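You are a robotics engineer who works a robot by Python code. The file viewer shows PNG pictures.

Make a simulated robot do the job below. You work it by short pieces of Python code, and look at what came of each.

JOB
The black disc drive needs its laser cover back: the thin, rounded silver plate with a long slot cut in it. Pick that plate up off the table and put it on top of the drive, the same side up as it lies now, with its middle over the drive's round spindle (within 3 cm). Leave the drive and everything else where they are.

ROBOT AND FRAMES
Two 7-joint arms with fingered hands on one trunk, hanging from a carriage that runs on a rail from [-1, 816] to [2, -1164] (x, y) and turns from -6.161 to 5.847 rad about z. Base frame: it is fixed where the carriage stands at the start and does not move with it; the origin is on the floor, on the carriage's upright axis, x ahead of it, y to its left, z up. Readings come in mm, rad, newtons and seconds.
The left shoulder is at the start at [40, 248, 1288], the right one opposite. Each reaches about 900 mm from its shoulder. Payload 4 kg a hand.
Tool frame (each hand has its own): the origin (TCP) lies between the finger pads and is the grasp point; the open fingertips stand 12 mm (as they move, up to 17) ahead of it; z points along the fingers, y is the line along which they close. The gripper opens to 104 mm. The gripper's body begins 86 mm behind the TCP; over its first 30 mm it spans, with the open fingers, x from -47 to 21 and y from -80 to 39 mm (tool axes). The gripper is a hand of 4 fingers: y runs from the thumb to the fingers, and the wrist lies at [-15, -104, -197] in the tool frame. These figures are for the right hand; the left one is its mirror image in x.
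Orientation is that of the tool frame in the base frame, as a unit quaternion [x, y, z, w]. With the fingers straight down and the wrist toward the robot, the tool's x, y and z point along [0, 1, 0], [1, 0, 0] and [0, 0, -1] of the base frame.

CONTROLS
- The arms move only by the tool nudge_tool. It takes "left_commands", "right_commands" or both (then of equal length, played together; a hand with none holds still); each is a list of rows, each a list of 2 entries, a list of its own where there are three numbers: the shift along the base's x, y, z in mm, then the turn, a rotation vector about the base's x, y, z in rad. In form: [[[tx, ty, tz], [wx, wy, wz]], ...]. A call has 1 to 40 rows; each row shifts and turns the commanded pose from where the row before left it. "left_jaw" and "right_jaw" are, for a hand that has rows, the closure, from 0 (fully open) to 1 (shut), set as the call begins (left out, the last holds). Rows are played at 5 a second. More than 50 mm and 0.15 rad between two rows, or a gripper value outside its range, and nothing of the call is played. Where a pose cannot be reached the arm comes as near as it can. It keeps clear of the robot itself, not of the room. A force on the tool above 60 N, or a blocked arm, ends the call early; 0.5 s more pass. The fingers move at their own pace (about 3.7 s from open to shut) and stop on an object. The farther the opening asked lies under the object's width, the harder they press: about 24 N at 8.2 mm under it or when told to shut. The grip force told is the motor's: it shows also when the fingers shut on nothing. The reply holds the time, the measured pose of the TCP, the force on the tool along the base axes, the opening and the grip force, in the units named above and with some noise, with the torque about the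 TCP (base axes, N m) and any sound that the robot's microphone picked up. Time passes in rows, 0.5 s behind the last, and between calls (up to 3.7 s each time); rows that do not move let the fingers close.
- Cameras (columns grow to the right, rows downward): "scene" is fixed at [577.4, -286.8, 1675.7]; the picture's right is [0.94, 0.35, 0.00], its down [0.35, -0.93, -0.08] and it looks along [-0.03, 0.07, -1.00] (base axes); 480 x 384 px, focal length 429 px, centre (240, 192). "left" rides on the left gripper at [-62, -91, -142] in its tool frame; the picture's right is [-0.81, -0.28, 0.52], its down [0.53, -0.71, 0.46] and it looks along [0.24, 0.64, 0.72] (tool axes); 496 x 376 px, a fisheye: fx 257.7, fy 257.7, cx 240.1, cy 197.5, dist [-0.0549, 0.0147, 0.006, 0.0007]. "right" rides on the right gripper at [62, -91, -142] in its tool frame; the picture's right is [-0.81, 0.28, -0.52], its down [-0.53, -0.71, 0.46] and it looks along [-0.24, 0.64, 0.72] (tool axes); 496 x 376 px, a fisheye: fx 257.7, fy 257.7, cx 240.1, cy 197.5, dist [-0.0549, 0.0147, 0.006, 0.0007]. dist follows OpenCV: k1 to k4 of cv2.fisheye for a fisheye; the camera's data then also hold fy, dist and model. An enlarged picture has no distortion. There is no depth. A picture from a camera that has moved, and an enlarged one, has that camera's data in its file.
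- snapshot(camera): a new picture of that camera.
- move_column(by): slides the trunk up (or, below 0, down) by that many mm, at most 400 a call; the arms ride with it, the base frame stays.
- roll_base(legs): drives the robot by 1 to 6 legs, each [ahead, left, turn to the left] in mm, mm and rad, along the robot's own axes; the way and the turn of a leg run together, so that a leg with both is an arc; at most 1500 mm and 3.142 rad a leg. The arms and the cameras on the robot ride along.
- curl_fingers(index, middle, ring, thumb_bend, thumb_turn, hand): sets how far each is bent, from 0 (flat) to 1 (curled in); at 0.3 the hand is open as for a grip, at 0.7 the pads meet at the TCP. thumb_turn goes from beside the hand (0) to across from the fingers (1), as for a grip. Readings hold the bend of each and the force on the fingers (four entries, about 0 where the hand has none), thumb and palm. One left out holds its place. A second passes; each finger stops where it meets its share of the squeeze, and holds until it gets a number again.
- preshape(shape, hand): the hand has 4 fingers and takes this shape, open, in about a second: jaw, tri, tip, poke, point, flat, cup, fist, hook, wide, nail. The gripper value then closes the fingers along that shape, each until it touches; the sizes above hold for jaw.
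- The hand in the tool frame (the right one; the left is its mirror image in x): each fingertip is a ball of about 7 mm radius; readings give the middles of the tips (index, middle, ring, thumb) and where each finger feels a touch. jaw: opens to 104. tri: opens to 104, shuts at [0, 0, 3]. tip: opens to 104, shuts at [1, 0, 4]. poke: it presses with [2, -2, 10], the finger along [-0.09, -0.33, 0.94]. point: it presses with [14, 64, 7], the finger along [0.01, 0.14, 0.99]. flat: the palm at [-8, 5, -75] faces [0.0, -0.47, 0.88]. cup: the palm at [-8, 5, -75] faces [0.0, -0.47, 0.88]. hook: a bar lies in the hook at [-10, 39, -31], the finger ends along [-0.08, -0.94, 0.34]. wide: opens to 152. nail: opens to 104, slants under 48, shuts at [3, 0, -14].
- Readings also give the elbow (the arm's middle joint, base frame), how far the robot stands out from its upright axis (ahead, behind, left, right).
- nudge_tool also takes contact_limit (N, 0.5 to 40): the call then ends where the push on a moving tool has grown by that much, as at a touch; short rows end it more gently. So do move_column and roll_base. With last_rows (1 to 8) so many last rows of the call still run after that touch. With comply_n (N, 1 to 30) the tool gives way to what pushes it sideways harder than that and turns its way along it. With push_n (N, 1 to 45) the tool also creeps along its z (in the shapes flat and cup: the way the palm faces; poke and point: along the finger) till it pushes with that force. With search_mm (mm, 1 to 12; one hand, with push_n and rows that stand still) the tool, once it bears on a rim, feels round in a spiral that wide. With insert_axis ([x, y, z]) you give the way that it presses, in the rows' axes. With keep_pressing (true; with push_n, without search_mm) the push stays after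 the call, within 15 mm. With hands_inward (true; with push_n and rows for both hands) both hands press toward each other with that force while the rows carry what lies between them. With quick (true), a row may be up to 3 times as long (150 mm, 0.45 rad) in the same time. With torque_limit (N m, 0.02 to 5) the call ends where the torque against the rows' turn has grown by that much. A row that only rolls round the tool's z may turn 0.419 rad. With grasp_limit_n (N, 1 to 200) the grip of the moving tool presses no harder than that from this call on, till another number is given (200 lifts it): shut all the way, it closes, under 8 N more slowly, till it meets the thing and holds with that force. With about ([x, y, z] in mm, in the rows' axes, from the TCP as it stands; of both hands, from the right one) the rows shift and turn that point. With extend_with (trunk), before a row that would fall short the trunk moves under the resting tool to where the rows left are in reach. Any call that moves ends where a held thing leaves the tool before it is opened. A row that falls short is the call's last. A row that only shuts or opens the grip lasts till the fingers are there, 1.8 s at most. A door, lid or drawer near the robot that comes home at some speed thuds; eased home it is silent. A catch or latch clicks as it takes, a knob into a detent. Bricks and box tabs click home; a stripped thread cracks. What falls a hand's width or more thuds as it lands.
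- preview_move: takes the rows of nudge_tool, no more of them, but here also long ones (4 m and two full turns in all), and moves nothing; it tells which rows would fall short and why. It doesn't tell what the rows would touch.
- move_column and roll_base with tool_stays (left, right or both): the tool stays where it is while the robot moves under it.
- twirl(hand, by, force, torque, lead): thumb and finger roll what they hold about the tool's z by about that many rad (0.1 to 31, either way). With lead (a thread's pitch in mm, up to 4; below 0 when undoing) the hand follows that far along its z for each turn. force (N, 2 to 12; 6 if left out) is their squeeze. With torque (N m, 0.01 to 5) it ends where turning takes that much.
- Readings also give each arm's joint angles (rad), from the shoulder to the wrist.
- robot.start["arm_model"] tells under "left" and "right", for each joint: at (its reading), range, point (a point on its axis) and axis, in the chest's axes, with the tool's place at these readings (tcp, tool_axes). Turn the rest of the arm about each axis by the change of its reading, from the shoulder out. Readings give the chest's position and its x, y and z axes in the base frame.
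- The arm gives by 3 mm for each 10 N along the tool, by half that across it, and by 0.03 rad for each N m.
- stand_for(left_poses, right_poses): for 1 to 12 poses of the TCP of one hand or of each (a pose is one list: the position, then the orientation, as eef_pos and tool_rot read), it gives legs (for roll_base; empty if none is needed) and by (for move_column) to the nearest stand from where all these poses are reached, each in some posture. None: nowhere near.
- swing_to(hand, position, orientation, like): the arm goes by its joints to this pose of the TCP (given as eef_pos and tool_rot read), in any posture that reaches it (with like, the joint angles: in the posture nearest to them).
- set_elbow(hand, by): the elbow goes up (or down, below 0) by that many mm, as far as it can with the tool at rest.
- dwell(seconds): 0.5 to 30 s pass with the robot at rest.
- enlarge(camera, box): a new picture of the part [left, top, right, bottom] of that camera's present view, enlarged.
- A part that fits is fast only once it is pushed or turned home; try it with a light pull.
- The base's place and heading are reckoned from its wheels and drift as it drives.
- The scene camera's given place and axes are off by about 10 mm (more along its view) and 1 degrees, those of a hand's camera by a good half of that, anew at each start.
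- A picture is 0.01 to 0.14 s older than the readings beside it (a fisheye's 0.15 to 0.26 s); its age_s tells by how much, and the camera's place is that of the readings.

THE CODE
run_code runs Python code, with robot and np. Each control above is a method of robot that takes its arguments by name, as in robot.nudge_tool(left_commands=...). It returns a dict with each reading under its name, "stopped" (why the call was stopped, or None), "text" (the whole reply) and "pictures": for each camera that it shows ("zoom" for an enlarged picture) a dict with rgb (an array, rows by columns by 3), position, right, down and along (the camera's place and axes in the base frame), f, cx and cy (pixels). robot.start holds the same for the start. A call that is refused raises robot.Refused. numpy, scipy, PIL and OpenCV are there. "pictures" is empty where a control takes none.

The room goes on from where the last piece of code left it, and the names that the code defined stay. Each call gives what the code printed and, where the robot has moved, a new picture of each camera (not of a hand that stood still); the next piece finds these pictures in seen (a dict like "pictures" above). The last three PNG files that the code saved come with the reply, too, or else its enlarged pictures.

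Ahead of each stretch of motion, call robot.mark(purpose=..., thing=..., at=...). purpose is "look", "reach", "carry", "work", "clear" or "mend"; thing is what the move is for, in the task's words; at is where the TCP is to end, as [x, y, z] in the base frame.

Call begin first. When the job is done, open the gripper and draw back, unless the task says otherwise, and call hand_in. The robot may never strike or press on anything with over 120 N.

Request:
begin()

```text
The code runs in /workdir/runs/start0.
t: 0.0
left_eef_pos: [460.2, -10.2, 1002.0]
left_tool_rot: [0.707, 0.707, 0.0, 0.0]
left_wrist_force: [-0.4, -0.2, -0.2]
left_moment: [0.0, 0.02, -0.01]
left_width: 103.4
left_grip_force: 0.0
left_shape: jaw
left_bend: [0.3, 0.3, 0.3, 0.3, 0.97]
left_finger forces: [0.1, 0.0, 0.1, 0.1, 0.0, 0.1]
left_fingertips: [[-5.6, 58.4, 3.7], [11.3, 58.6, 3.6], [28.8, 60.8, -0.2], [-0.2, -59.3, 1.4]]
left_joint angles: [0.382, 0.023, -0.764, 2.033, -0.171, -1.822, 0.707]
left_elbow: [181.2, 233.8, 995.2]
right_eef_pos: [352.2, -360.0, 974.2]
right_tool_rot: [0.707, 0.707, 0.0, 0.0]
right_wrist_force: [-0.6, 0.3, 0.9]
right_moment: [0.03, -0.03, 0.01]
right_width: 103.8
right_grip_force: 0.1
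right_shape: jaw
right_bend: [0.3, 0.3, 0.3, 0.3, 0.97]
right_finger forces: [0.0, 0.0, 0.0, 0.1, 0.1, 0.0]
right_fingertips: [[6.2, 57.6, 3.0], [-10.9, 58.9, 4.5], [-28.1, 59.3, 0.0], [-0.2, -59.3, 2.0]]
right_joint angles: [0.023, 2.04, -0.677, 2.51, 0.367, -0.586, 1.628]
right_elbow: [63.9, -545.9, 1419.1]
trunk travel left (down, up): [-410.0, 353.0]
robot x, y, heading: [0.9, -1.4, 0.001]
stands out: [536.0, 94.0, 319.0, 627.0]
chest position: [-0.5, 0.4, 1287.4]
chest axes: [[1.0, 0.0, 0.0], [0.0, 1.0, 0.0], [0.0, 0.0, 1.0]]
at 0 s; pictures: scene, right, left
```

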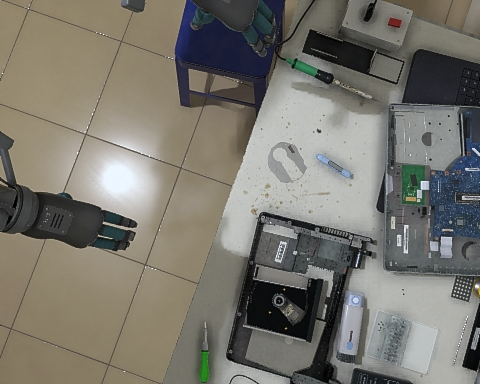

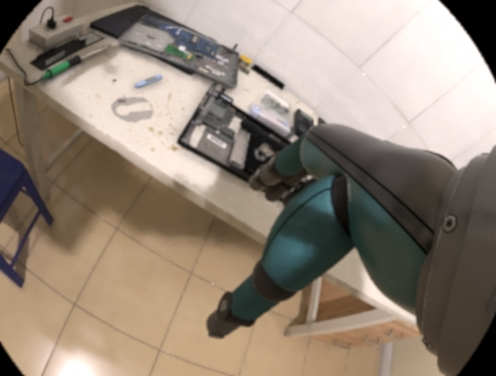

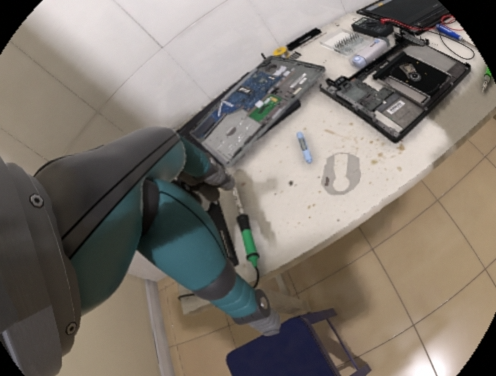

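```python
from PIL import Image
print(robot.start.keys())
for k,p in robot.start['pictures'].items():
    print(k,{a:b for a,b in p.items() if a!='rgb'})
z1=robot.enlarge(camera='scene',box=[250,130,330,194])
z2=robot.enlarge(camera='scene',box=[220,250,350,354])
z3=robot.enlarge(camera='left',box=[300,140,390,210])
for z in (z1,z2,z3):
    p=z['pictures']['zoom']; print({a:b for a,b in p.items() if a!='rgb'},p['rgb'].shape)
print(robot.start['arm_model'])
```

```text
dict_keys(['stopped', 'text', 't', 'left_eef_pos', 'left_tool_rot', 'left_wrist_force', 'left_moment', 'left_width', 'left_grip_force', 'left_shape', 'left_bend', 'left_finger forces', 'left_fingertips', 'left_joint angles', 'left_elbow', 'right_eef_pos', 'right_tool_rot', 'right_wrist_force', 'right_moment', 'right_width', 'right_grip_force', 'right_shape', 'right_bend', 'right_finger forces', 'right_fingertips', 'right_joint angles', 'right_elbow', 'trunk travel left (down, up)', 'robot x, y, heading', 'stands out', 'chest position', 'chest axes', 'pictures', 'arm_model'])
scene {'position': array([ 577.4, -286.8, 1675.7]), 'right': array([0.937 , 0.3493, 0.    ]), 'down': array([ 0.3483, -0.9342, -0.0777]), 'along': array([-0.0271,  0.0728, -0.997 ]), 'f': 428.7, 'cx': 240.0, 'cy': 192.0, 'age_s': 0.093}
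right {'position': array([ 261.3, -297.5, 1118.1]), 'right': array([ 0.2763, -0.8102,  0.5169]), 'down': array([-0.7133, -0.5334, -0.4548]), 'along': array([ 0.6442, -0.243 , -0.7252]), 'f': 257.7, 'cx': 240.1, 'cy': 197.5, 'fy': 257.7, 'dist': array([-0.0549,  0.0147,  0.006 ,  0.0007]), 'model': 'fisheye', 'age_s': 0.195}
left {'position': array([ 370.5,  -72.9, 1143.2]), 'right': array([-0.2749, -0.8092, -0.5193]), 'down': array([-0.7125,  0.534 , -0.4551]), 'along': array([ 0.6456,  0.2448, -0.7234]), 'f': 257.7, 'cx': 240.1, 'cy': 197.5, 'fy': 257.7, 'dist': array([-0.0549,  0.0147,  0.006 ,  0.0007]), 'model': 'fisheye', 'age_s': 0.251}
{'position': array([ 577.4, -286.8, 1675.7]), 'right': array([0.937 , 0.3493, 0.    ]), 'down': array([ 0.3483, -0.9342, -0.0777]), 'along': array([-0.0271,  0.0728, -0.997 ]), 'f': 2572.0, 'cx': -60.0, 'cy': 372.0, 'age_s': 0.093} (384, 480, 3)
{'position': array([ 577.4, -286.8, 1675.7]), 'right': array([0.937 , 0.3493, 0.    ]), 'down': array([ 0.3483, -0.9342, -0.0777]), 'along': array([-0.0271,  0.0728, -0.997 ]), 'f': 1582.8, 'cx': 73.8, 'cy': -214.2, 'age_s': 0.093} (384, 480, 3)
{'position': array([ 370.5,  -72.9, 1143.2]), 'right': array([-0.2749, -0.8092, -0.5193]), 'down': array([-0.7125,  0.534 , -0.4551]), 'along': array([ 0.6456,  0.2448, -0.7234]), 'f': 1101.6, 'cx': -262.2, 'cy': 362.2, 'age_s': 0.251} (496, 496, 3)
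{'left': {'at': [0.3817, 0.02234, -0.76498, 2.03383, -0.17122, -1.82265, 0.70773], 'range': [[-1.15192, 2.96706], [-0.40143, 2.56563], [-2.56563, 2.56563], [0.03491, 2.51327], [-2.86234, 2.86234], [-2.00713, 2.00713], [-3.00197, 3.00197]], 'point': [[40.0, 176.5, 0.0], [40.0, 248.3, 0.0], [76.2, 250.5, -90.3], [181.6, 234.2, -293.2], [250.4, 154.5, -243.0], [355.0, 4.1, -89.6], [388.1, 4.1, -133.5]], 'axis': [[0.0, -1.0, 0.0], [0.928, 0.0, 0.3725], [-0.3724, -0.0224, 0.9278], [-0.6367, -0.7212, -0.2729], [-0.4379, 0.6294, -0.642], [-0.5191, -0.76, -0.3911], [-0.6018, 0.0001, 0.7987]], 'slides': [False, False, False, False, False, False, False], 'tcp': [459.5, -10.9, -286.8], 'tool_axes': [[-0.0001, 1.0, -0.0002], [1.0, 0.0001, -0.0001], [-0.0001, -0.0002, -1.0]]}, 'right': {'at': [0.02286, 2.03959, -0.67789, 2.50996, 0.36687, -0.58643, 1.62822], 'range': [[-1.15192, 2.96706], [-0.40143, 2.56563], [-2.56563, 2.56563], [0.03491, 2.51327], [-2.86234, 2.86234], [-2.00713, 2.00713], [-3.00197, 3.00197]], 'point': [[40.0, -176.5, 0.0], [40.0, -248.3, 0.0], [39.0, -335.1, 44.0], [61.0, -546.5, 129.9], [133.9, -507.5, 47.7], [247.6, -375.4, -115.9], [280.7, -375.4, -159.8]], 'axis': [[0.0, -1.0, 0.0], [-0.9997, 0.0, -0.0228], [-0.0103, -0.8921, 0.4517], [0.6112, 0.3519, 0.709], [0.4756, 0.5527, -0.6844], [0.7974, 0.0575, 0.6007], [0.6017, 0.0002, -0.7988]], 'slides': [False, False, False, False, False, False, False], 'tcp': [352.0, -360.4, -313.1], 'tool_axes': [[-0.0002, 1.0, 0.0001], [1.0, 0.0002, -0.0002], [-0.0002, 0.0001, -1.0]]}}
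at 0 s; pictures: 002_zoom.png, 003_zoom.png, 004_zoom.png
```

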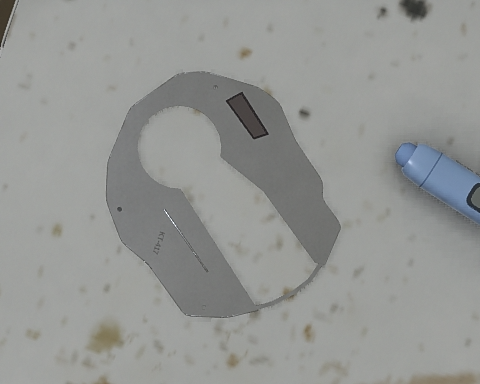

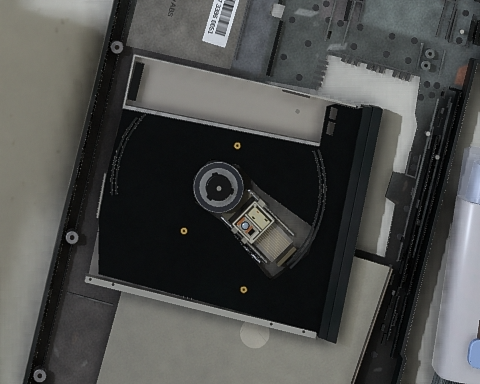

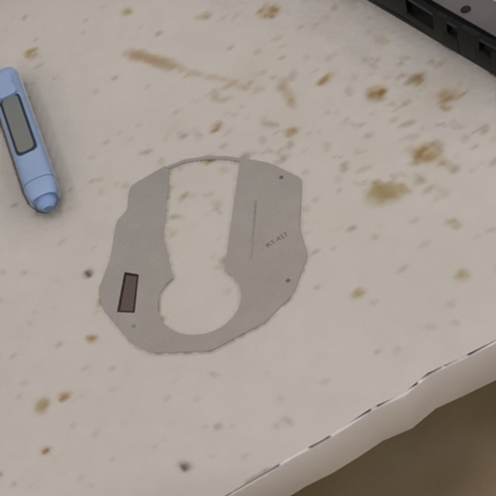

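```python
Z1,Z2,Z3=[z['pictures']['zoom'] for z in (z1,z2,z3)]
Z4=robot.enlarge(camera='right',box=[100,80,170,135])['pictures']['zoom']
Z5=robot.enlarge(camera='left',box=[370,35,460,115])['pictures']['zoom']
Z6=robot.enlarge(camera='right',box=[200,100,310,190])['pictures']['zoom']
for p in (Z4,Z5,Z6):
    print({a:b for a,b in p.items() if a!='rgb'},p['rgb'].shape)
```

```text
{'position': array([ 261.3, -297.5, 1118.1]), 'right': array([ 0.2763, -0.8102,  0.5169]), 'down': array([-0.7133, -0.5334, -0.4548]), 'along': array([ 0.6442, -0.243 , -0.7252]), 'f': 1257.2, 'cx': 856.4, 'cy': 768.0, 'age_s': 0.195} (496, 496, 3)
{'position': array([ 370.5,  -72.9, 1143.2]), 'right': array([-0.2749, -0.8092, -0.5193]), 'down': array([-0.7125,  0.534 , -0.4551]), 'along': array([ 0.6456,  0.2448, -0.7234]), 'f': 505.5, 'cx': -297.3, 'cy': 635.2, 'age_s': 0.251} (496, 496, 3)
{'position': array([ 261.3, -297.5, 1118.1]), 'right': array([ 0.2763, -0.8102,  0.5169]), 'down': array([-0.7133, -0.5334, -0.4548]), 'along': array([ 0.6442, -0.243 , -0.7252]), 'f': 1070.7, 'cx': 178.2, 'cy': 484.9, 'age_s': 0.195} (496, 496, 3)
at 0 s; pictures: 005_zoom.png, 006_zoom.png, 007_zoom.png
```

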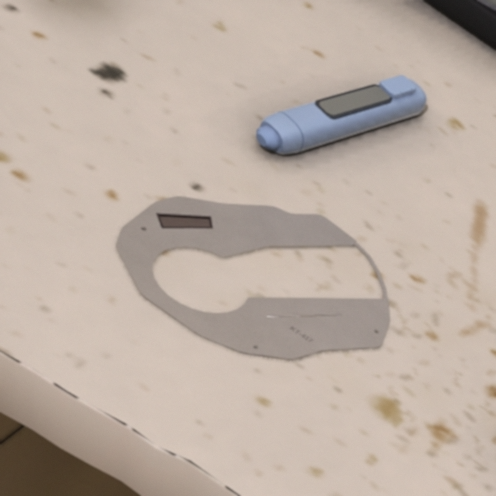

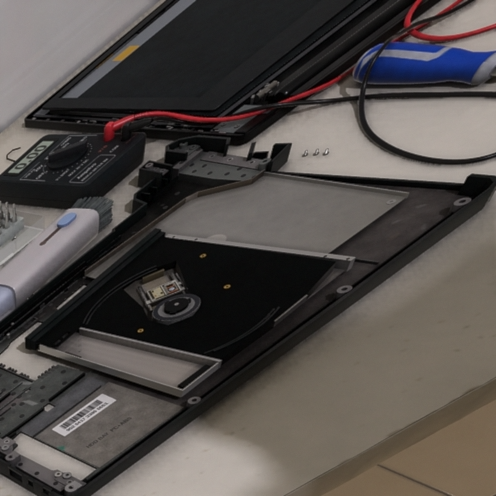

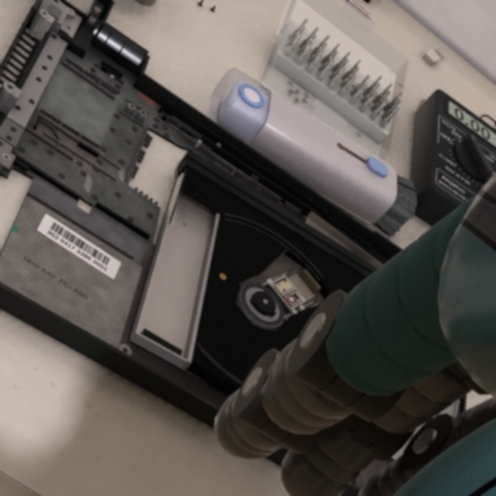

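```python
def ray(p,u,v):
    d=p['right']*(u-p['cx'])/p['f']+p['down']*(v-p['cy'])/p['f']+p['along']
    return np.array(p['position'],float),d/np.linalg.norm(d)
def tri(obs):
    A=np.zeros((3,3));b=np.zeros(3);R=[]
    for p,u,v in obs:
        o,d=ray(p,u,v);M=np.eye(3)-np.outer(d,d);A+=M;b+=M@o;R.append((o,d))
    x=np.linalg.solve(A,b)
    return x,[round(float(np.linalg.norm(np.cross(x-o,d))),1) for o,d in R]
def onz(p,u,v,z):
    o,d=ray(p,u,v);return o+d*(z-o[2])/d[2]
def proj(p,x):
    r=np.array(x)-p['position'];return np.array([p['cx']+p['f']*(r@p['right'])/(r@p['along']),p['cy']+p['f']*(r@p['down'])/(r@p['along'])])
np.set_printoptions(precision=1,suppress=True)
F={'holeA':[(Z1,119.5,209),(Z3,287.5,280.5),(Z4,255,347)],
'holeB':[(Z1,215.5,86.5),(Z3,134,326),(Z4,143.5,229)],
'label':[(Z1,247,115.5),(Z3,128,293),(Z4,185,221)],
'dot':[(Z1,304,113),(Z3,88.5,273),(Z4,197,187)],
'stain':[(Z1,106,336),(Z3,386,191),(Z4,388,408)],
'spindle':[(Z2,219,188),(Z5,176,304),(Z6,265.5,301)],
'screw1':[(Z2,237,145.5),(Z5,140,330.5),(Z6,222.5,276)],
'screw2':[(Z2,184,231),(Z5,227,287)],
'screw3':[(Z2,243.5,289.5),(Z5,203,256)]}
for k,o in F.items():
    print(k,*tri(o), '| hands only',*(tri(o[1:]) if len(o)>2 else ()))
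```

```text
holeA [ 593.5 -150.1  759.9] [7.7, 4.1, 6.0] | hands only [ 599.5 -153.6  751.8] [2.3, 2.3]
holeB [611.  -96.9 759.7] [8.4, 4.5, 6.1] | hands only [617.2 -99.7 751.8] [2.4, 2.4]
label [ 625.2 -102.8  760.1] [8.1, 4.2, 6.1] | hands only [ 632.1 -105.5  751.8] [2.2, 2.2]
dot [644.1 -95.  759.4] [8.5, 4.4, 6.3] | hands only [651.3 -97.7 751.1] [2.3, 2.3]
stain [ 604.2 -195.2  760.7] [8.0, 4.0, 6.5] | hands only [ 610.5 -199.8  752.3] [2.3, 2.3]
spindle [ 705.5 -411.7  781.8] [8.4, 3.2, 8.2] | hands only [ 717.7 -423.6  770.6] [1.9, 1.9]
screw1 [ 708.  -386.7  776.7] [8.3, 3.3, 7.9] | hands only [ 719.8 -397.4  765.7] [2.0, 2.0]
screw2 [ 693.9 -433.7  785.4] [3.2, 3.2] | hands only
screw3 [ 735.3 -452.1  785.8] [3.5, 3.5] | hands only
at 0 s; pictures: none, as the robot has not moved
```

```python
import cv2
from scipy.spatial.transform import Rotation as Rot
def toolR(h):
    y=np.array([np.cos(h),np.sin(h),0]);z=np.array([0,0,-1.]);x=np.cross(y,z)
    return np.stack([x,y,z],1)
def pose(p,h): return list(map(float,p))+list(map(float,Rot.from_matrix(toolR(h)).as_quat()))
def ortho(p,c,z,half=60,s=6):
    n=int(2*half*s)
    gx,gy=np.meshgrid(c[0]+(np.arange(n)-n/2)/s,c[1]-(np.arange(n)-n/2)/s)
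    r=np.stack([gx,gy,np.full_like(gx,z)],-1)-p['position']
    a=r@p['along']
    u=p['cx']+p['f']*(r@p['right'])/a; v=p['cy']+p['f']*(r@p['down'])/a
    return cv2.remap(p['rgb'],u.astype(np.float32),v.astype(np.float32),cv2.INTER_CUBIC)
ims=[ortho(p,(620,-135),752,half=65,s=4) for p in (Z1,Z3,Z4)]
Image.fromarray(np.hstack(ims)).save('o1.png')
h=np.radians(58)
P=[pose([612,-160,760],h),pose([612,-160,850],h),pose([700,-445,850],h+0.1),pose([700,-445,775],h+0.1)]
print(robot.stand_for(right_poses=P))
print(robot.stand_for(right_poses=P[:2]))
print(robot.preview_move(right_commands=[[[260,200,-124],[0,0,h]],[[0,0,-90],[0,0,0]],[[0,0,70],[0,0,0]],[[88,-285,0],[0,0,0.1]],[[0,0,-55],[0,0,0]]])['text'])
```

```text
{'stopped': None, 'text': 'legs: [[0.4, -223.5, 0.0], [0.0, 0.0, 0.524]]\nby: -200.0', 'legs': [[0.4, -223.5, 0.0], [0.0, 0.0, 0.524]], 'by': -200.0, 'pictures': {}}
{'stopped': None, 'text': 'legs: []\nby: -200.0', 'legs': [], 'by': -200.0, 'pictures': {}}
right hand would fall short: row 4, 5 (row 4: the arm is stretched; short by 102.0 mm and 0.035 rad; no clear posture reaches the last pose from here; with extend_with the robot looks for a place from which the rows are in reach)
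right fingertips at the last pose, as now bent (base frame): [[720.0, -391.0, 773.0], [736.0, -397.0, 772.0], [751.0, -405.0, 776.0], [674.0, -498.0, 774.0]]
at 0 s; pictures: scene, o1.png
```

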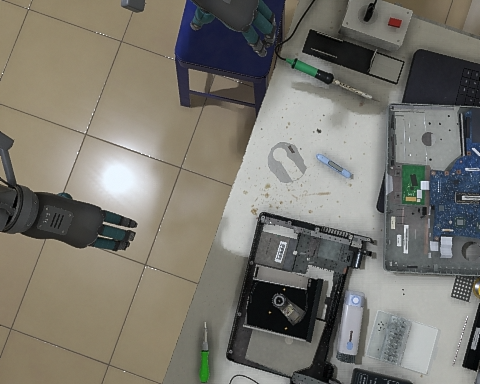

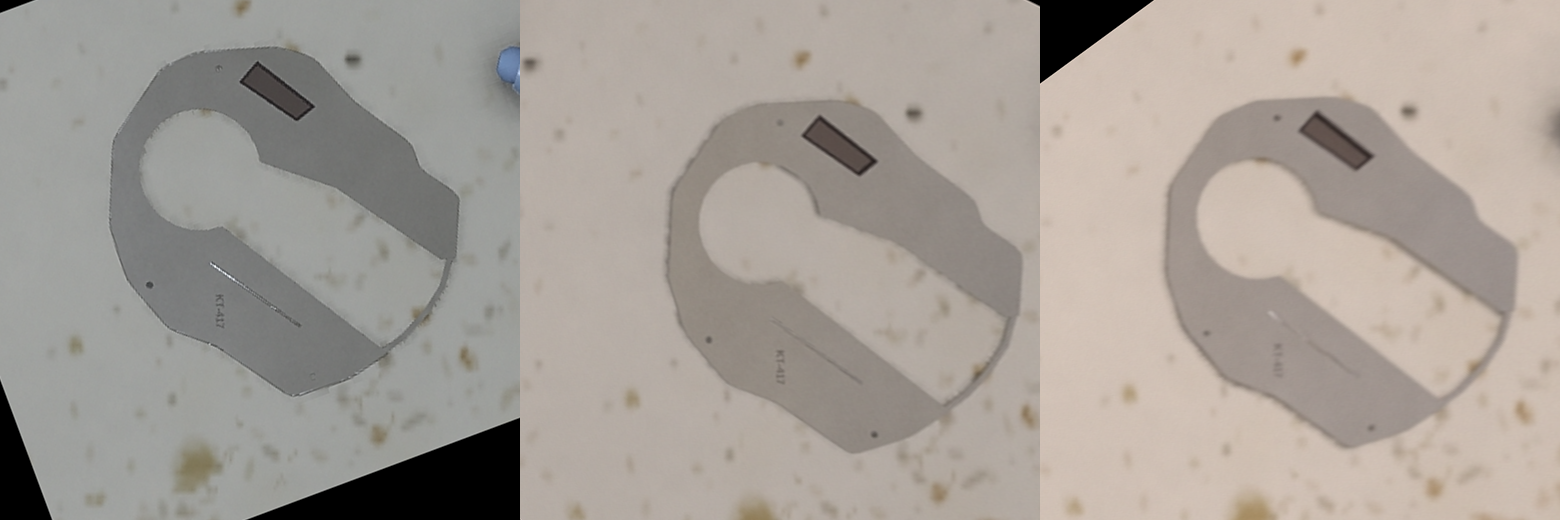

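```python
outl=np.array([(274,47),(300,51),(320,62),(355,101),(405,135),(416,150),(421,172),(452,190),(459,200),(458,245),(450,262),(443,290),(425,318),(390,347),(355,374),(320,390),(295,396),(280,391),(215,346),(172,330),(130,285),(111,230),(110,190),(113,138),(135,100),(163,67),(200,52),(240,48)],np.int32)
slot=np.array([(201,170),(259,160),(335,186),(443,260),(438,288),(420,316),(383,346),(222,226)],np.int32)
m=np.zeros((520,520),np.uint8);cv2.fillPoly(m,[outl],1)
ys,xs=np.nonzero(m);print('outline centroid',xs.mean(),ys.mean())
cv2.fillPoly(m,[slot],0);cv2.circle(m,(201,170),60,0,-1)
ys,xs=np.nonzero(m);print('com',xs.mean(),ys.mean())
a=np.radians(36);e1=np.array([np.cos(a),np.sin(a)]);e2=np.array([-np.sin(a),np.cos(a)])
s1=outl@e1;s2=outl@e2
print('size',np.ptp(s1)/4,np.ptp(s2)/4,'box centre',e1*(s1.max()+s1.min())/2+e2*(s2.max()+s2.min())/2)
h=np.radians(58)
W=[([600,-170,840],h),([612,-160,755],h),([612,-160,840],h),([710,-448,840],h+0.08),([710,-448,770],h+0.08),([690,-470,900],h+0.08)]
for turn,sh in [(0.52,-224),(0.65,-200),(0.65,-260),(0.8,-200),(0.8,-260),(1.0,-260)]:
    Rz=Rot.from_rotvec([0,0,-turn]).as_matrix()
    cur=np.array(robot.start['right_eef_pos']);ch=0;rows=[]
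    for p,hh in W:
        q=Rz@(np.array(p)-[0,sh,0]);rows.append([list(map(float,q-cur)),[0,0,float(hh-turn-ch)]]);cur=q;ch=hh-turn
    print(turn,sh,'hand after drive',Rz.T@np.array(robot.start['right_eef_pos'])+[0,sh,0],robot.preview_move(right_commands=rows)['text'].split('\n')[0])
```

```text
outline centroid 276.8595136881483 216.0378166978405
com 269.57711153412293 212.5075260857304
size 90.68802834212349 75.95219295794298 box centre [274.4 216.7]
0.52 -224 hand after drive [ 484.5 -361.4  974.2] every row is in reach
0.65 -200 hand after drive [ 498.2 -273.4  974.2] every row is in reach
0.65 -260 hand after drive [ 498.2 -333.4  974.2] every row is in reach
0.8 -200 hand after drive [ 503.6 -198.2  974.2] right hand would fall short: row 5 (row 5: joint 1 at its end (1 is at the shoulder); short by 20.0 mm and 0.0 rad; another posture of the arm reaches the last pose; with extend_with the robot looks for a place from which the rows are in reach)
0.8 -260 hand after drive [ 503.6 -258.2  974.2] right hand would fall short: row 5 (row 5: joint 3, 5 at its end (1 is at the shoulder); short by 40.0 mm and 0.0 rad; another posture of the arm reaches the last pose; with extend_with the robot looks for a place from which the rows are in reach)
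1.0 -260 hand after drive [ 493.2 -158.1  974.2] every row is in reach
at 0 s; pictures: scene
```

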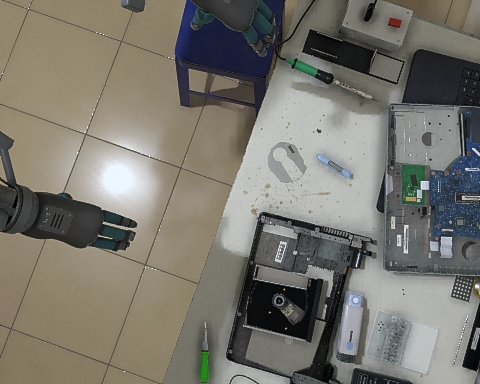

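```python
for h in (np.radians(52),np.radians(64)):
  W=[([590,-190,850],h),([612,-160,790],h),([612,-160,735],h),([612,-160,820],h),([710,-448,820],h+0.08),([710,-448,755],h+0.08),([690,-470,900],h+0.08)]
  for turn,sh,dz in [(0.52,-224,0),(0.6,-230,0),(0.52,-280,0),(0.52,-224,-100),(0.6,-230,-100)]:
    Rz=Rot.from_rotvec([0,0,-turn]).as_matrix()
    cur=np.array(robot.start['right_eef_pos']);ch=0;rows=[]
    for p,hh in W:
        q=Rz@(np.array(p)-[0,sh,dz]);rows.append([list(map(float,q-cur)),[0,0,float(hh-turn-ch)]]);cur=q;ch=hh-turn
    print(round(h,2),turn,sh,dz,robot.preview_move(right_commands=rows)['text'].split('\n')[0])
```

```text
0.91 0.52 -224 0 every row is in reach
0.91 0.6 -230 0 every row is in reach
0.91 0.52 -280 0 every row is in reach
0.91 0.52 -224 -100 every row is in reach
0.91 0.6 -230 -100 every row is in reach
1.12 0.52 -224 0 every row is in reach
1.12 0.6 -230 0 every row is in reach
1.12 0.52 -280 0 every row is in reach
1.12 0.52 -224 -100 every row is in reach
1.12 0.6 -230 -100 every row is in reach
at 0 s; pictures: scene
```

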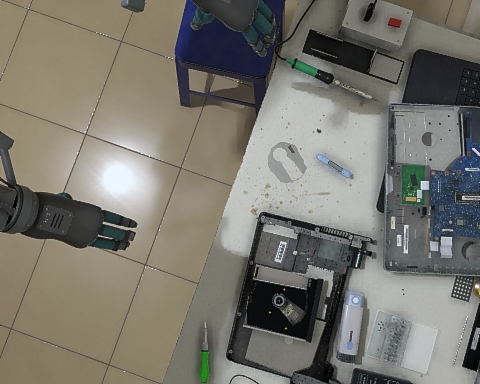

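```python
S0={k:dict(v) for k,v in robot.start['pictures'].items()}
robot.mark(purpose='reach',thing='laser cover plate',at=[615,-157,765])
r=robot.roll_base(legs=[[0.4,-225,0],[0,0,0.58]])
print(r['text'])
```

```text
t: 3.2
left_eef_pos: [392.3, 16.7, 1001.7]
left_tool_rot: [0.477, 0.879, -0.001, 0.0]
left_wrist_force: [-0.6, 0.1, 0.1]
left_moment: [-0.02, 0.0, -0.05]
left_width: 103.4
left_grip_force: 0.0
left_shape: jaw
left_bend: [0.3, 0.3, 0.3, 0.3, 0.97]
left_finger forces: [0.0, 0.1, 0.0, 0.1, 0.0, 0.1]
left_fingertips: [[-5.6, 58.4, 3.7], [11.3, 58.6, 3.6], [28.8, 60.8, -0.2], [-0.2, -59.3, 1.4]]
left_joint angles: [0.38, 0.023, -0.764, 2.035, -0.171, -1.822, 0.709]
left_elbow: [24.0, 68.9, 998.0]
right_eef_pos: [491.2, -335.7, 974.2]
right_tool_rot: [0.478, 0.879, -0.001, 0.0]
right_wrist_force: [1.1, 0.4, -0.6]
right_moment: [-0.05, 0.02, -0.02]
right_width: 103.8
right_grip_force: 0.1
right_shape: jaw
right_bend: [0.3, 0.3, 0.3, 0.3, 0.97]
right_finger forces: [0.1, 0.0, 0.0, 0.0, 0.0, 0.0]
right_fingertips: [[6.2, 57.6, 3.0], [-10.9, 58.9, 4.5], [-28.1, 59.3, 0.0], [-0.2, -59.3, 2.0]]
right_joint angles: [0.021, 2.04, -0.675, 2.51, 0.37, -0.588, 1.627]
right_elbow: [349.0, -647.7, 1420.6]
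trunk travel left (down, up): [-410.0, 353.0]
robot x, y, heading: [4.1, -224.2, 0.574]
stands out: [536.0, 94.0, 319.0, 627.0]
chest position: [-0.4, -224.2, 1288.0]
chest axes: [[0.8395, 0.5433, 0.0001], [-0.5433, 0.8395, 0.0002], [0.0, -0.0002, 1.0]]
at 3 s; pictures: scene, right, left
```

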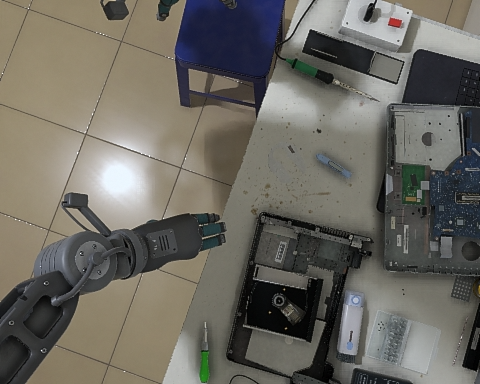

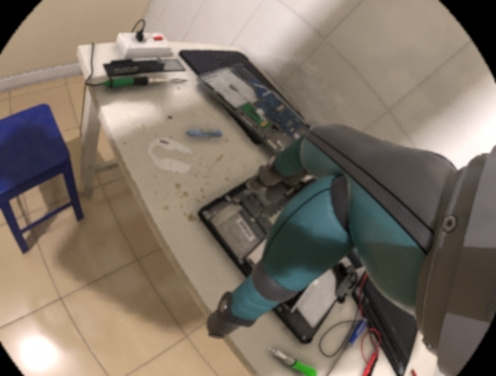

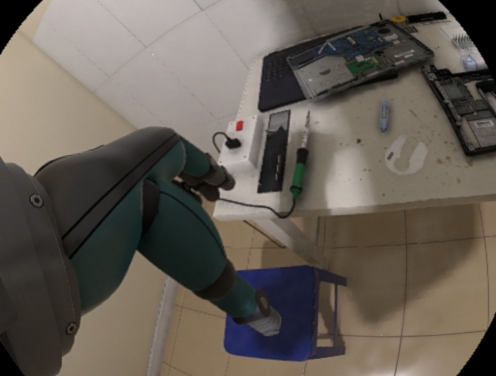

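```python
S1={k:dict(v) for k,v in seen.items()}; r1=r
Z7=robot.enlarge(camera='right',box=[135,110,215,200])['pictures']['zoom']
Z8=robot.enlarge(camera='left',box=[370,115,450,195])['pictures']['zoom']
Z9=robot.enlarge(camera='scene',box=[160,195,240,259])['pictures']['zoom']
```

```text
at 3 s; pictures: 032_zoom.png, 033_zoom.png, 034_zoom.png
```

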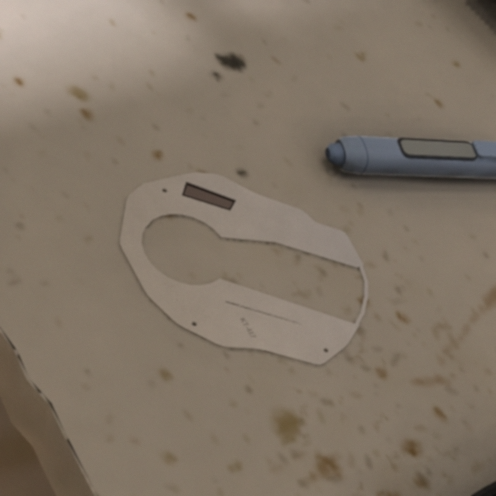

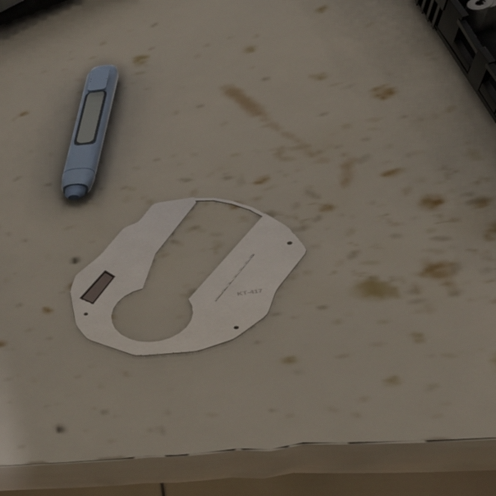

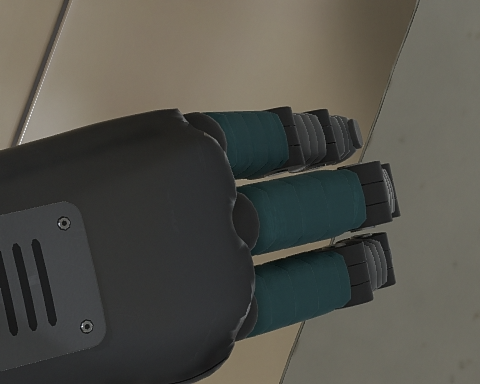

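```python
F2={'holeA':[(Z7,194,323.5),(Z8,237,327.5)],'holeB':[(Z7,164.5,190),(Z8,86,314)],'holeC':[(Z7,326,350),(Z8,289.5,243)],'label':[(Z7,209,196.5),(Z8,97.5,288)],'dot':[(Z7,242,173),(Z8,75,260)]}
for k,o in F2.items(): print(k,*tri(o), onz(*o[0],752), onz(*o[1],752))
ims=[ortho(p,(630,-145),752,half=65,s=4) for p in (Z4,Z7,Z8)]
Image.fromarray(np.hstack(ims)).save('o2.png')
```

```text
holeA [ 605.6 -144.7  746.5] [1.9, 1.9] [ 600.1 -148.1  752. ] [ 604.3 -144.   752. ]
holeB [623.3 -89.2 746.3] [1.5, 1.5] [617.8 -93.5 752. ] [621.2 -89.  752. ]
holeC [ 649.4 -167.9  744.8] [1.9, 1.9] [ 642.  -171.6  752. ] [ 646.4 -166.5  752. ]
label [639.  -94.7 745.4] [1.3, 1.3] [633.  -99.4 752. ] [635.9 -94.5 752. ]
dot [659.  -86.2 744.4] [1.6, 1.6] [651.5 -91.9 752. ] [655.2 -86.1 752. ]
at 3 s; pictures: o2.png
```

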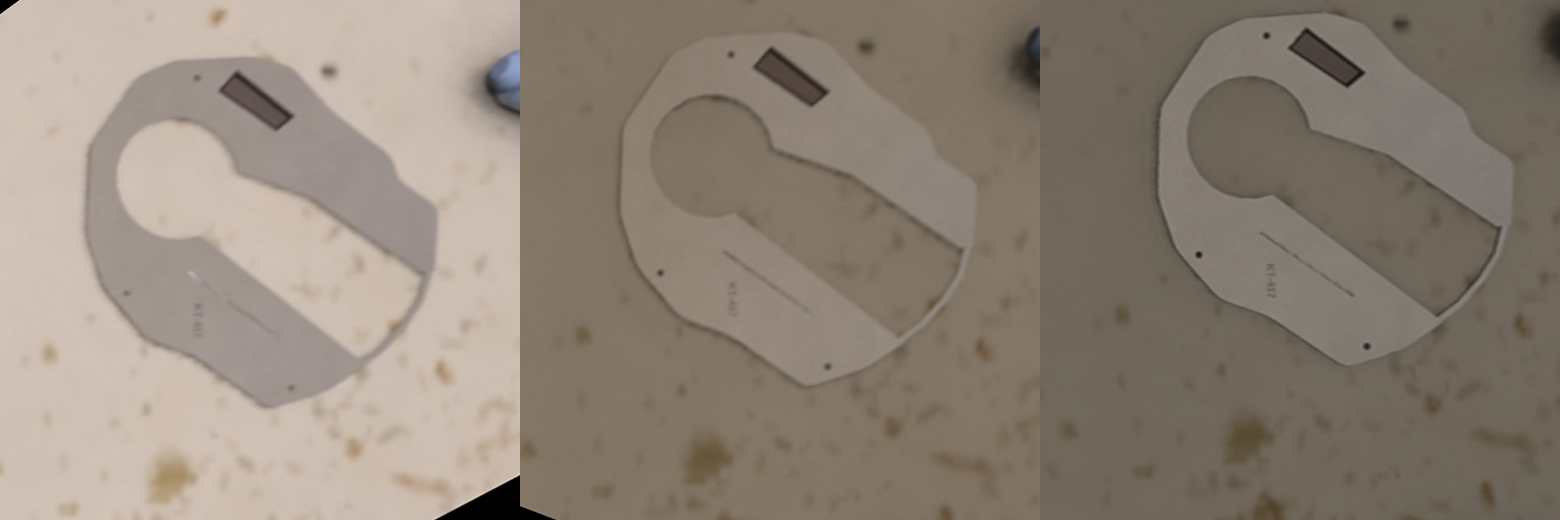

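```python
def ease(n):
    t=np.linspace(0,1,n+1);return t*t*(3-2*t)
def Rof(r): return Rot.from_quat(r['right_tool_rot']).as_matrix()
def head(r): R=Rof(r);return np.arctan2(R[1,1],R[0,1])
def show(r):
    print('stopped:',r['stopped'])
    print('\n'.join(l for l in r['text'].split('\n') if not l.startswith(('left_','stands','chest a'))))
robot.mark(purpose='reach',thing='laser cover plate',at=[617,-149,755])
r=robot.preshape(shape='nail',hand='right');show(r)
cur=np.array(r['right_eef_pos']);tgt=np.array([615,-152,815.]);dh=np.radians(56)-head(r)
n=12;s=ease(n)
sz=s**1.3
rows=[[[float((tgt-cur)[0]*(s[i+1]-s[i])),float((tgt-cur)[1]*(s[i+1]-s[i])),float((tgt-cur)[2]*(sz[i+1]-sz[i]))],[0,0,float(dh*(s[i+1]-s[i]))]] for i in range(n)]
r=robot.nudge_tool(right_commands=rows,right_jaw=1-39/104);show(r)
r2=r
```

```text
stopped: None
t: 4.1
right_eef_pos: [491.3, -335.9, 974.4]
right_tool_rot: [0.478, 0.879, -0.001, 0.0]
right_wrist_force: [0.7, 0.5, 0.4]
right_moment: [0.01, 0.0, -0.02]
right_width: 103.2
right_grip_force: 0.0
right_shape: nail
right_bend: [0.31, 0.92, 0.93, 0.3, 0.97]
right_finger forces: [0.0, 0.1, 0.1, 0.0, 0.0, 0.1]
right_fingertips: [[1.0, 58.4, 2.8], [-8.3, -4.2, -44.9], [-24.2, -7.5, -51.8], [-0.2, -59.3, 2.0]]
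right_joint angles: [0.023, 2.04, -0.679, 2.51, 0.367, -0.586, 1.628]
right_elbow: [345.9, -650.2, 1418.6]
trunk travel left (down, up): [-410.0, 353.0]
robot x, y, heading: [4.1, -224.2, 0.574]
chest position: [-0.3, -224.4, 1288.0]
stopped: None
t: 7.3
right_eef_pos: [614.0, -152.5, 815.1]
right_tool_rot: [0.293, 0.956, -0.002, -0.002]
right_wrist_force: [-0.8, 0.1, 0.0]
right_moment: [0.0, 0.01, 0.03]
right_width: 40.6
right_grip_force: 0.0
right_shape: nail
right_bend: [0.65, 0.93, 0.95, 0.43, 1.0]
right_finger forces: [0.0, 0.0, 0.0, 0.0, 0.0, 0.0]
right_fingertips: [[1.4, 26.8, -13.7], [-8.8, -4.3, -46.4], [-25.1, -7.5, -56.3], [0.8, -27.1, -15.0]]
right_joint angles: [0.37, 0.81, -0.684, 1.613, 0.789, -0.81, 0.12]
right_elbow: [382.2, -540.3, 1072.8]
right joints allow a turn about the tool's z of: [3.491, -2.793]
trunk travel left (down, up): [-410.0, 353.0]
robot x, y, heading: [4.1, -224.2, 0.574]
chest position: [-0.3, -224.4, 1288.0]
at 7 s; pictures: scene, right
```

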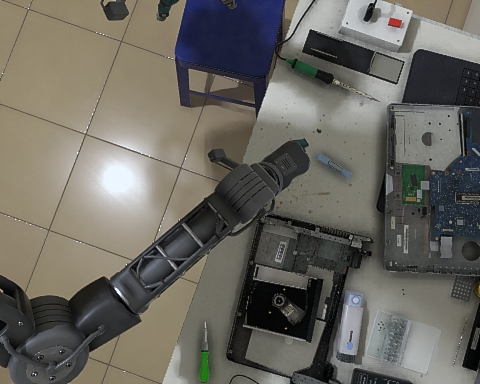

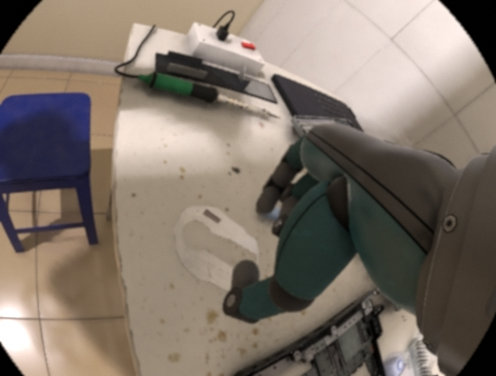

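```python
S2={k:dict(v) for k,v in seen.items()}
Z10=robot.enlarge(camera='right',box=[165,180,295,310])['pictures']['zoom']
Z11=robot.enlarge(camera='right',box=[245,175,305,235])['pictures']['zoom']
Z12=robot.enlarge(camera='right',box=[210,250,280,320])['pictures']['zoom']
def tips(r): return np.array(r['right_eef_pos'])+np.array(r['right_fingertips'])@Rof(r).T
def drawtips(p,r,sc=1):
    im=cv2.resize(p['rgb'],None,fx=sc,fy=sc,interpolation=cv2.INTER_CUBIC)
    for t in tips(r):
        u=proj(p,t)*sc;d=(t-p['position'])@p['along']
        cv2.circle(im,(int(u[0]),int(u[1])),int(7*p['f']/d*sc),(255,0,0),1);cv2.circle(im,(int(u[0]),int(u[1])),2,(255,0,0),-1)
    return im
Image.fromarray(drawtips(Z10,r2,2)).save('a.png')
Image.fromarray(np.hstack([drawtips(Z11,r2),drawtips(Z12,r2)])).save('b.png')
Image.fromarray(np.hstack([ortho(p,(630,-145),750,half=65,s=4) for p in (Z7,Z10)])).save('c.png')
print(tips(r2),{a:b for a,b in Z10.items() if a!='rgb'})
```

```text
[[ 627.9 -129.5  828.7]
 [ 619.1 -160.9  861.5]
 [ 630.9 -172.6  871.4]
 [ 598.2 -174.5  830.2]] {'position': array([ 512.7, -192.1,  957.5]), 'right': array([ 0.8, -0.2,  0.5]), 'down': array([ 0. , -0.9, -0.5]), 'along': array([ 0.6,  0.4, -0.7]), 'f': 883.2, 'cx': 288.5, 'cy': 62.5, 'age_s': 0.179}
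at 7 s; pictures: a.png, b.png, c.png
```

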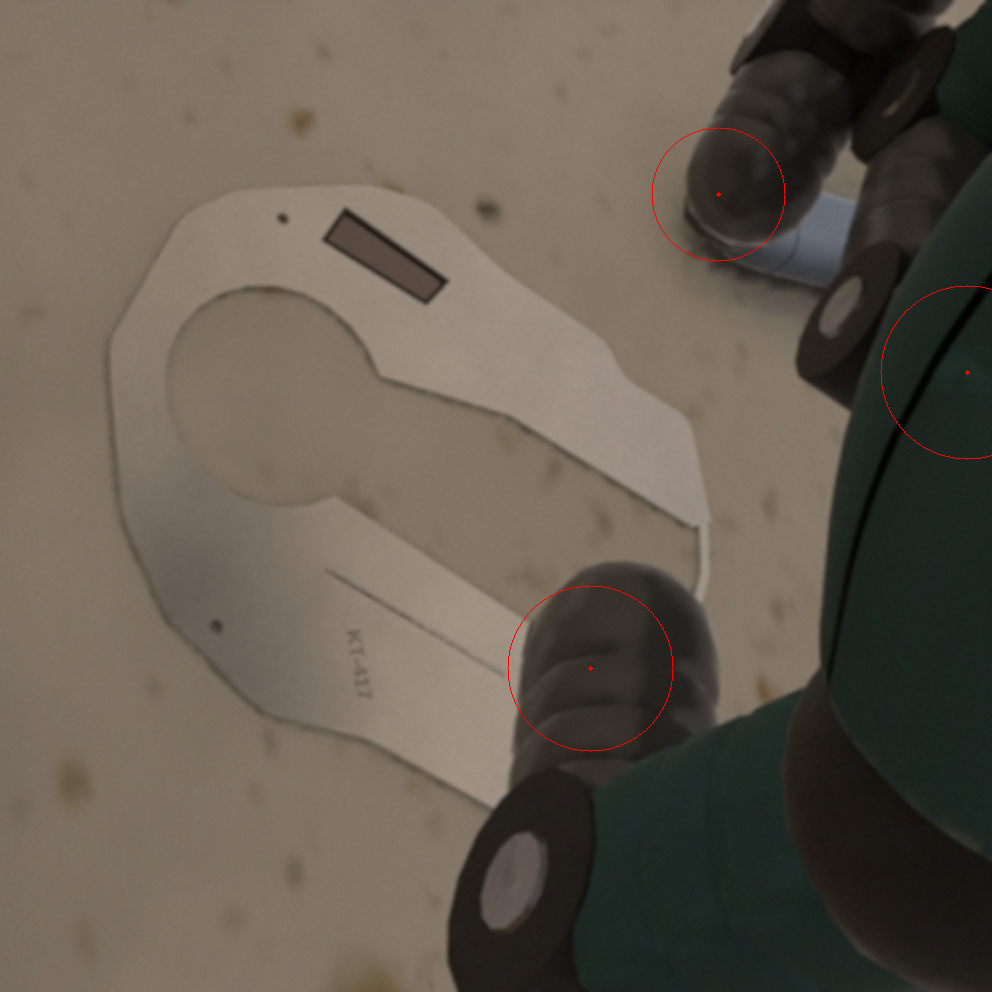

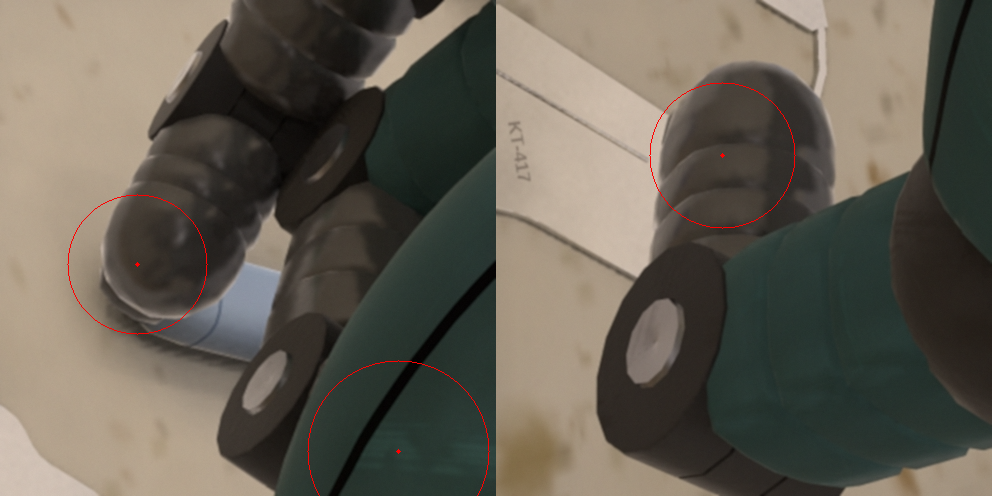

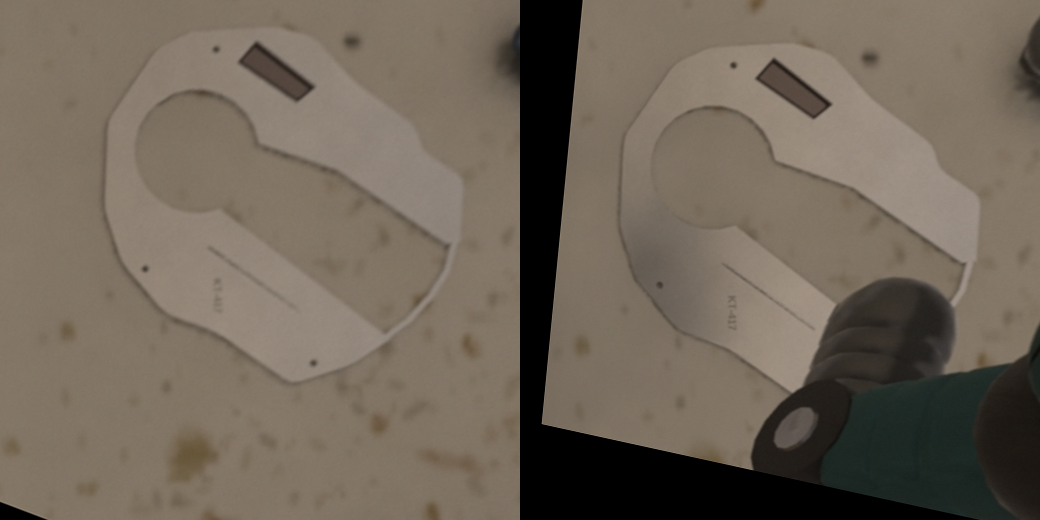

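```python
from scipy.optimize import least_squares
# obs: (name, picture, cam, epoch, u, v)
OBS=[]
camof={id(Z1):('s',0),id(Z2):('s',0),id(Z3):('l',0),id(Z4):('r',0),id(Z5):('l',0),id(Z6):('r',0),id(Z7):('r',1),id(Z8):('l',1),id(Z10):('r',1),id(Z11):('r',1),id(Z12):('r',1),id(Z9):('s',1)}
PT={k:list(v) for k,v in F.items()}
for k,v in F2.items(): PT.setdefault(k,[]).extend(v)
PT['holeC']+=[(Z3,281,177),(Z4,377,331.5)]
PT['holeA']+=[(Z10,108.2,313.2)];PT['holeB']+=[(Z10,141.5,109.2)];PT['label']+=[(Z10,193,128.2)];PT['dot']+=[(Z10,243.7,104.7)]
PT['stain']+=[(Z7,288,427),(Z8,376,288)]
PT['notchA']=[(Z1,181,189),(Z3,226.5,264),(Z4,248,297),(Z7,221,279),(Z8,189.5,298),(Z10,168,248)]
PT['notchB']=[(Z1,221,156.5),(Z3,174,277),(Z4,220,256),(Z7,221,236.5),(Z8,144,287),(Z10,190,188)]
PT['blot']=[(Z1,415,8),(Z4,109,72),(Z7,231,61.5)]
TIP=[(Z10,374,90,tips(r2)[0]),(Z10,311,321,tips(r2)[3])]
flat=['holeA','holeB','holeC','label','notchA','notchB'];tab=['dot','stain','blot']
def corr(p,c,ep,x):
    i={'s':0,'l':6,'r':12}[c]
    R=np.stack([p['right'],p['down'],p['along']],1)
    o=p['position']+R@x[i:i+3];R=R@Rot.from_rotvec(x[i+3:i+6]).as_matrix()
    if ep==0 and c!='s':
        Q=Rot.from_rotvec([0,0,x[20]]).as_matrix();o=Q@o+[x[18],x[19],0];R=Q@R
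    q=dict(p);q.update(position=o,right=R[:,0],down=R[:,1],along=R[:,2]);return q
def solve(ztab=None):
    names=list(PT)
    x0=np.concatenate([np.zeros(21),[750],np.concatenate([tri(PT[k])[0] for k in names])])
    def res(x):
        out=list(x[:21]/np.array([7,7,14,.012,.012,.012]+[4,4,5,.008,.008,.008]*2+[4,4,.006]))
        for j,k in enumerate(names):
            X=x[22+3*j:25+3*j]
            for p,u,v in PT[k]:
                q=corr(p,*camof[id(p)],x);o,d=ray(q,u,v);e=np.cross(X-o,d)
                out+=list(e/(0.3+np.linalg.norm(X-o)*0.0012))
            if k in flat: out.append((X[2]-x[21]-1)/0.3)
            if k in tab: out.append((X[2]-x[21])/0.3)
        for p,u,v,X in TIP:
            q=corr(p,*camof[id(p)],x);o,d=ray(q,u,v);out+=list(np.cross(X-o,d)/0.7)
        if ztab is not None: out.append((x[21]-ztab)/0.7)
        return np.array(out)
    s=least_squares(res,x0,x_scale='jac')
    C=np.linalg.inv(s.jac.T@s.jac);sd=np.sqrt(np.diag(C))
    print('rms',np.sqrt(np.mean(s.fun**2)),'table',s.x[21],sd[21])
    for i in (0,6,12): print(s.x[i:i+3],np.degrees(s.x[i+3:i+6]))
    print('base',s.x[18:20],np.degrees(s.x[20]))
    P={k:s.x[22+3*j:25+3*j] for j,k in enumerate(names)}
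    for j,k in enumerate(names): print(k,P[k],sd[22+3*j:25+3*j])
    return s.x,P
X,P=solve()
c=(630,-140)
im=ortho(corr(Z10,'r',1,X),c,X[21]+1,half=60,s=8)
for gx in range(570,691,10):
    cv2.line(im,(int((gx-c[0])*8+480),0),(int((gx-c[0])*8+480),15),(255,255,0),1);cv2.putText(im,str(gx),(int((gx-c[0])*8+480),28),0,0.4,(255,255,0))
for gy in range(-200,-79,10):
    cv2.line(im,(0,int(-(gy-c[1])*8+480)),(15,int(-(gy-c[1])*8+480)),(255,255,0),1);cv2.putText(im,str(gy),(16,int(-(gy-c[1])*8+480)),0,0.4,(255,255,0))
# map scene ortho -> base
src=np.array([(150,285),(219,68),(277,91),(222,226),(259,160)],float)*[1,-1];dst=np.array([P[k][:2] for k in ('holeA','holeB','label','notchA','notchB')])
M,_=cv2.estimateAffinePartial2D(src,dst,method=cv2.LMEDS)
f=lambda u,v:M@np.array([u,-v,1.])
COM=f(269.6,212.5);MID=f(274.4,216.7);print('com',COM,'mid',MID,np.hypot(M[0,0],M[0,1])*4,np.degrees(np.arctan2(M[1,0],M[0,0])))
px=lambda q:(int((q[0]-c[0])*8+480),int(-(q[1]-c[1])*8+480))
cv2.circle(im,px(COM),4,(0,255,0),-1)
for t in tips(r2)[[0,3]]: cv2.circle(im,px(t),56,(255,0,0),1)
Image.fromarray(im).save('a.png')
```

```text
rms 0.4548797538992164 table 750.7791130182218 4.622209587194489
[-0.3  3.8  1.5] [-0.5  0.   0.4]
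[ 4.5  2.1 -5.5] [-0.4  0.4  0.2]
[-4.   0.4  1.6] [-0.5  0.4 -0.1]
base [6.3 1.9] 0.37168751938904926
holeA [ 597.1 -153.4  751.8] [2.6 1.2 4.6]
holeB [614.8 -99.8 751.7] [2.8 1.8 4.6]
label [ 629.5 -105.5  751.7] [2.9 1.7 4.6]
dot [648.8 -97.6 750.7] [3.1 1.8 4.6]
stain [ 609.4 -199.3  750.9] [2.8 1.1 4.6]
spindle [ 710.6 -416.8  775.2] [4.4 2.2 5.1]
screw1 [ 713.  -391.6  769.9] [4.4 2.  5.1]
screw2 [ 700.6 -446.9  770.6] [4.5 2.9 5.5]
screw3 [ 742.8 -465.7  770.8] [5.  3.2 5.6]
holeC [ 638.7 -176.7  751.8] [3.1 1.2 4.6]
notchA [ 615.8 -139.3  751.9] [2.8 1.3 4.6]
notchB [ 625.1 -122.9  751.8] [2.9 1.5 4.6]
blot [672.8 -47.7 750.7] [3.3 2.2 4.6]
com [ 627.8 -136. ] mid [ 629. -137.] 1.0026427076859132 0.2858058784599802
at 7 s; pictures: a.png
```

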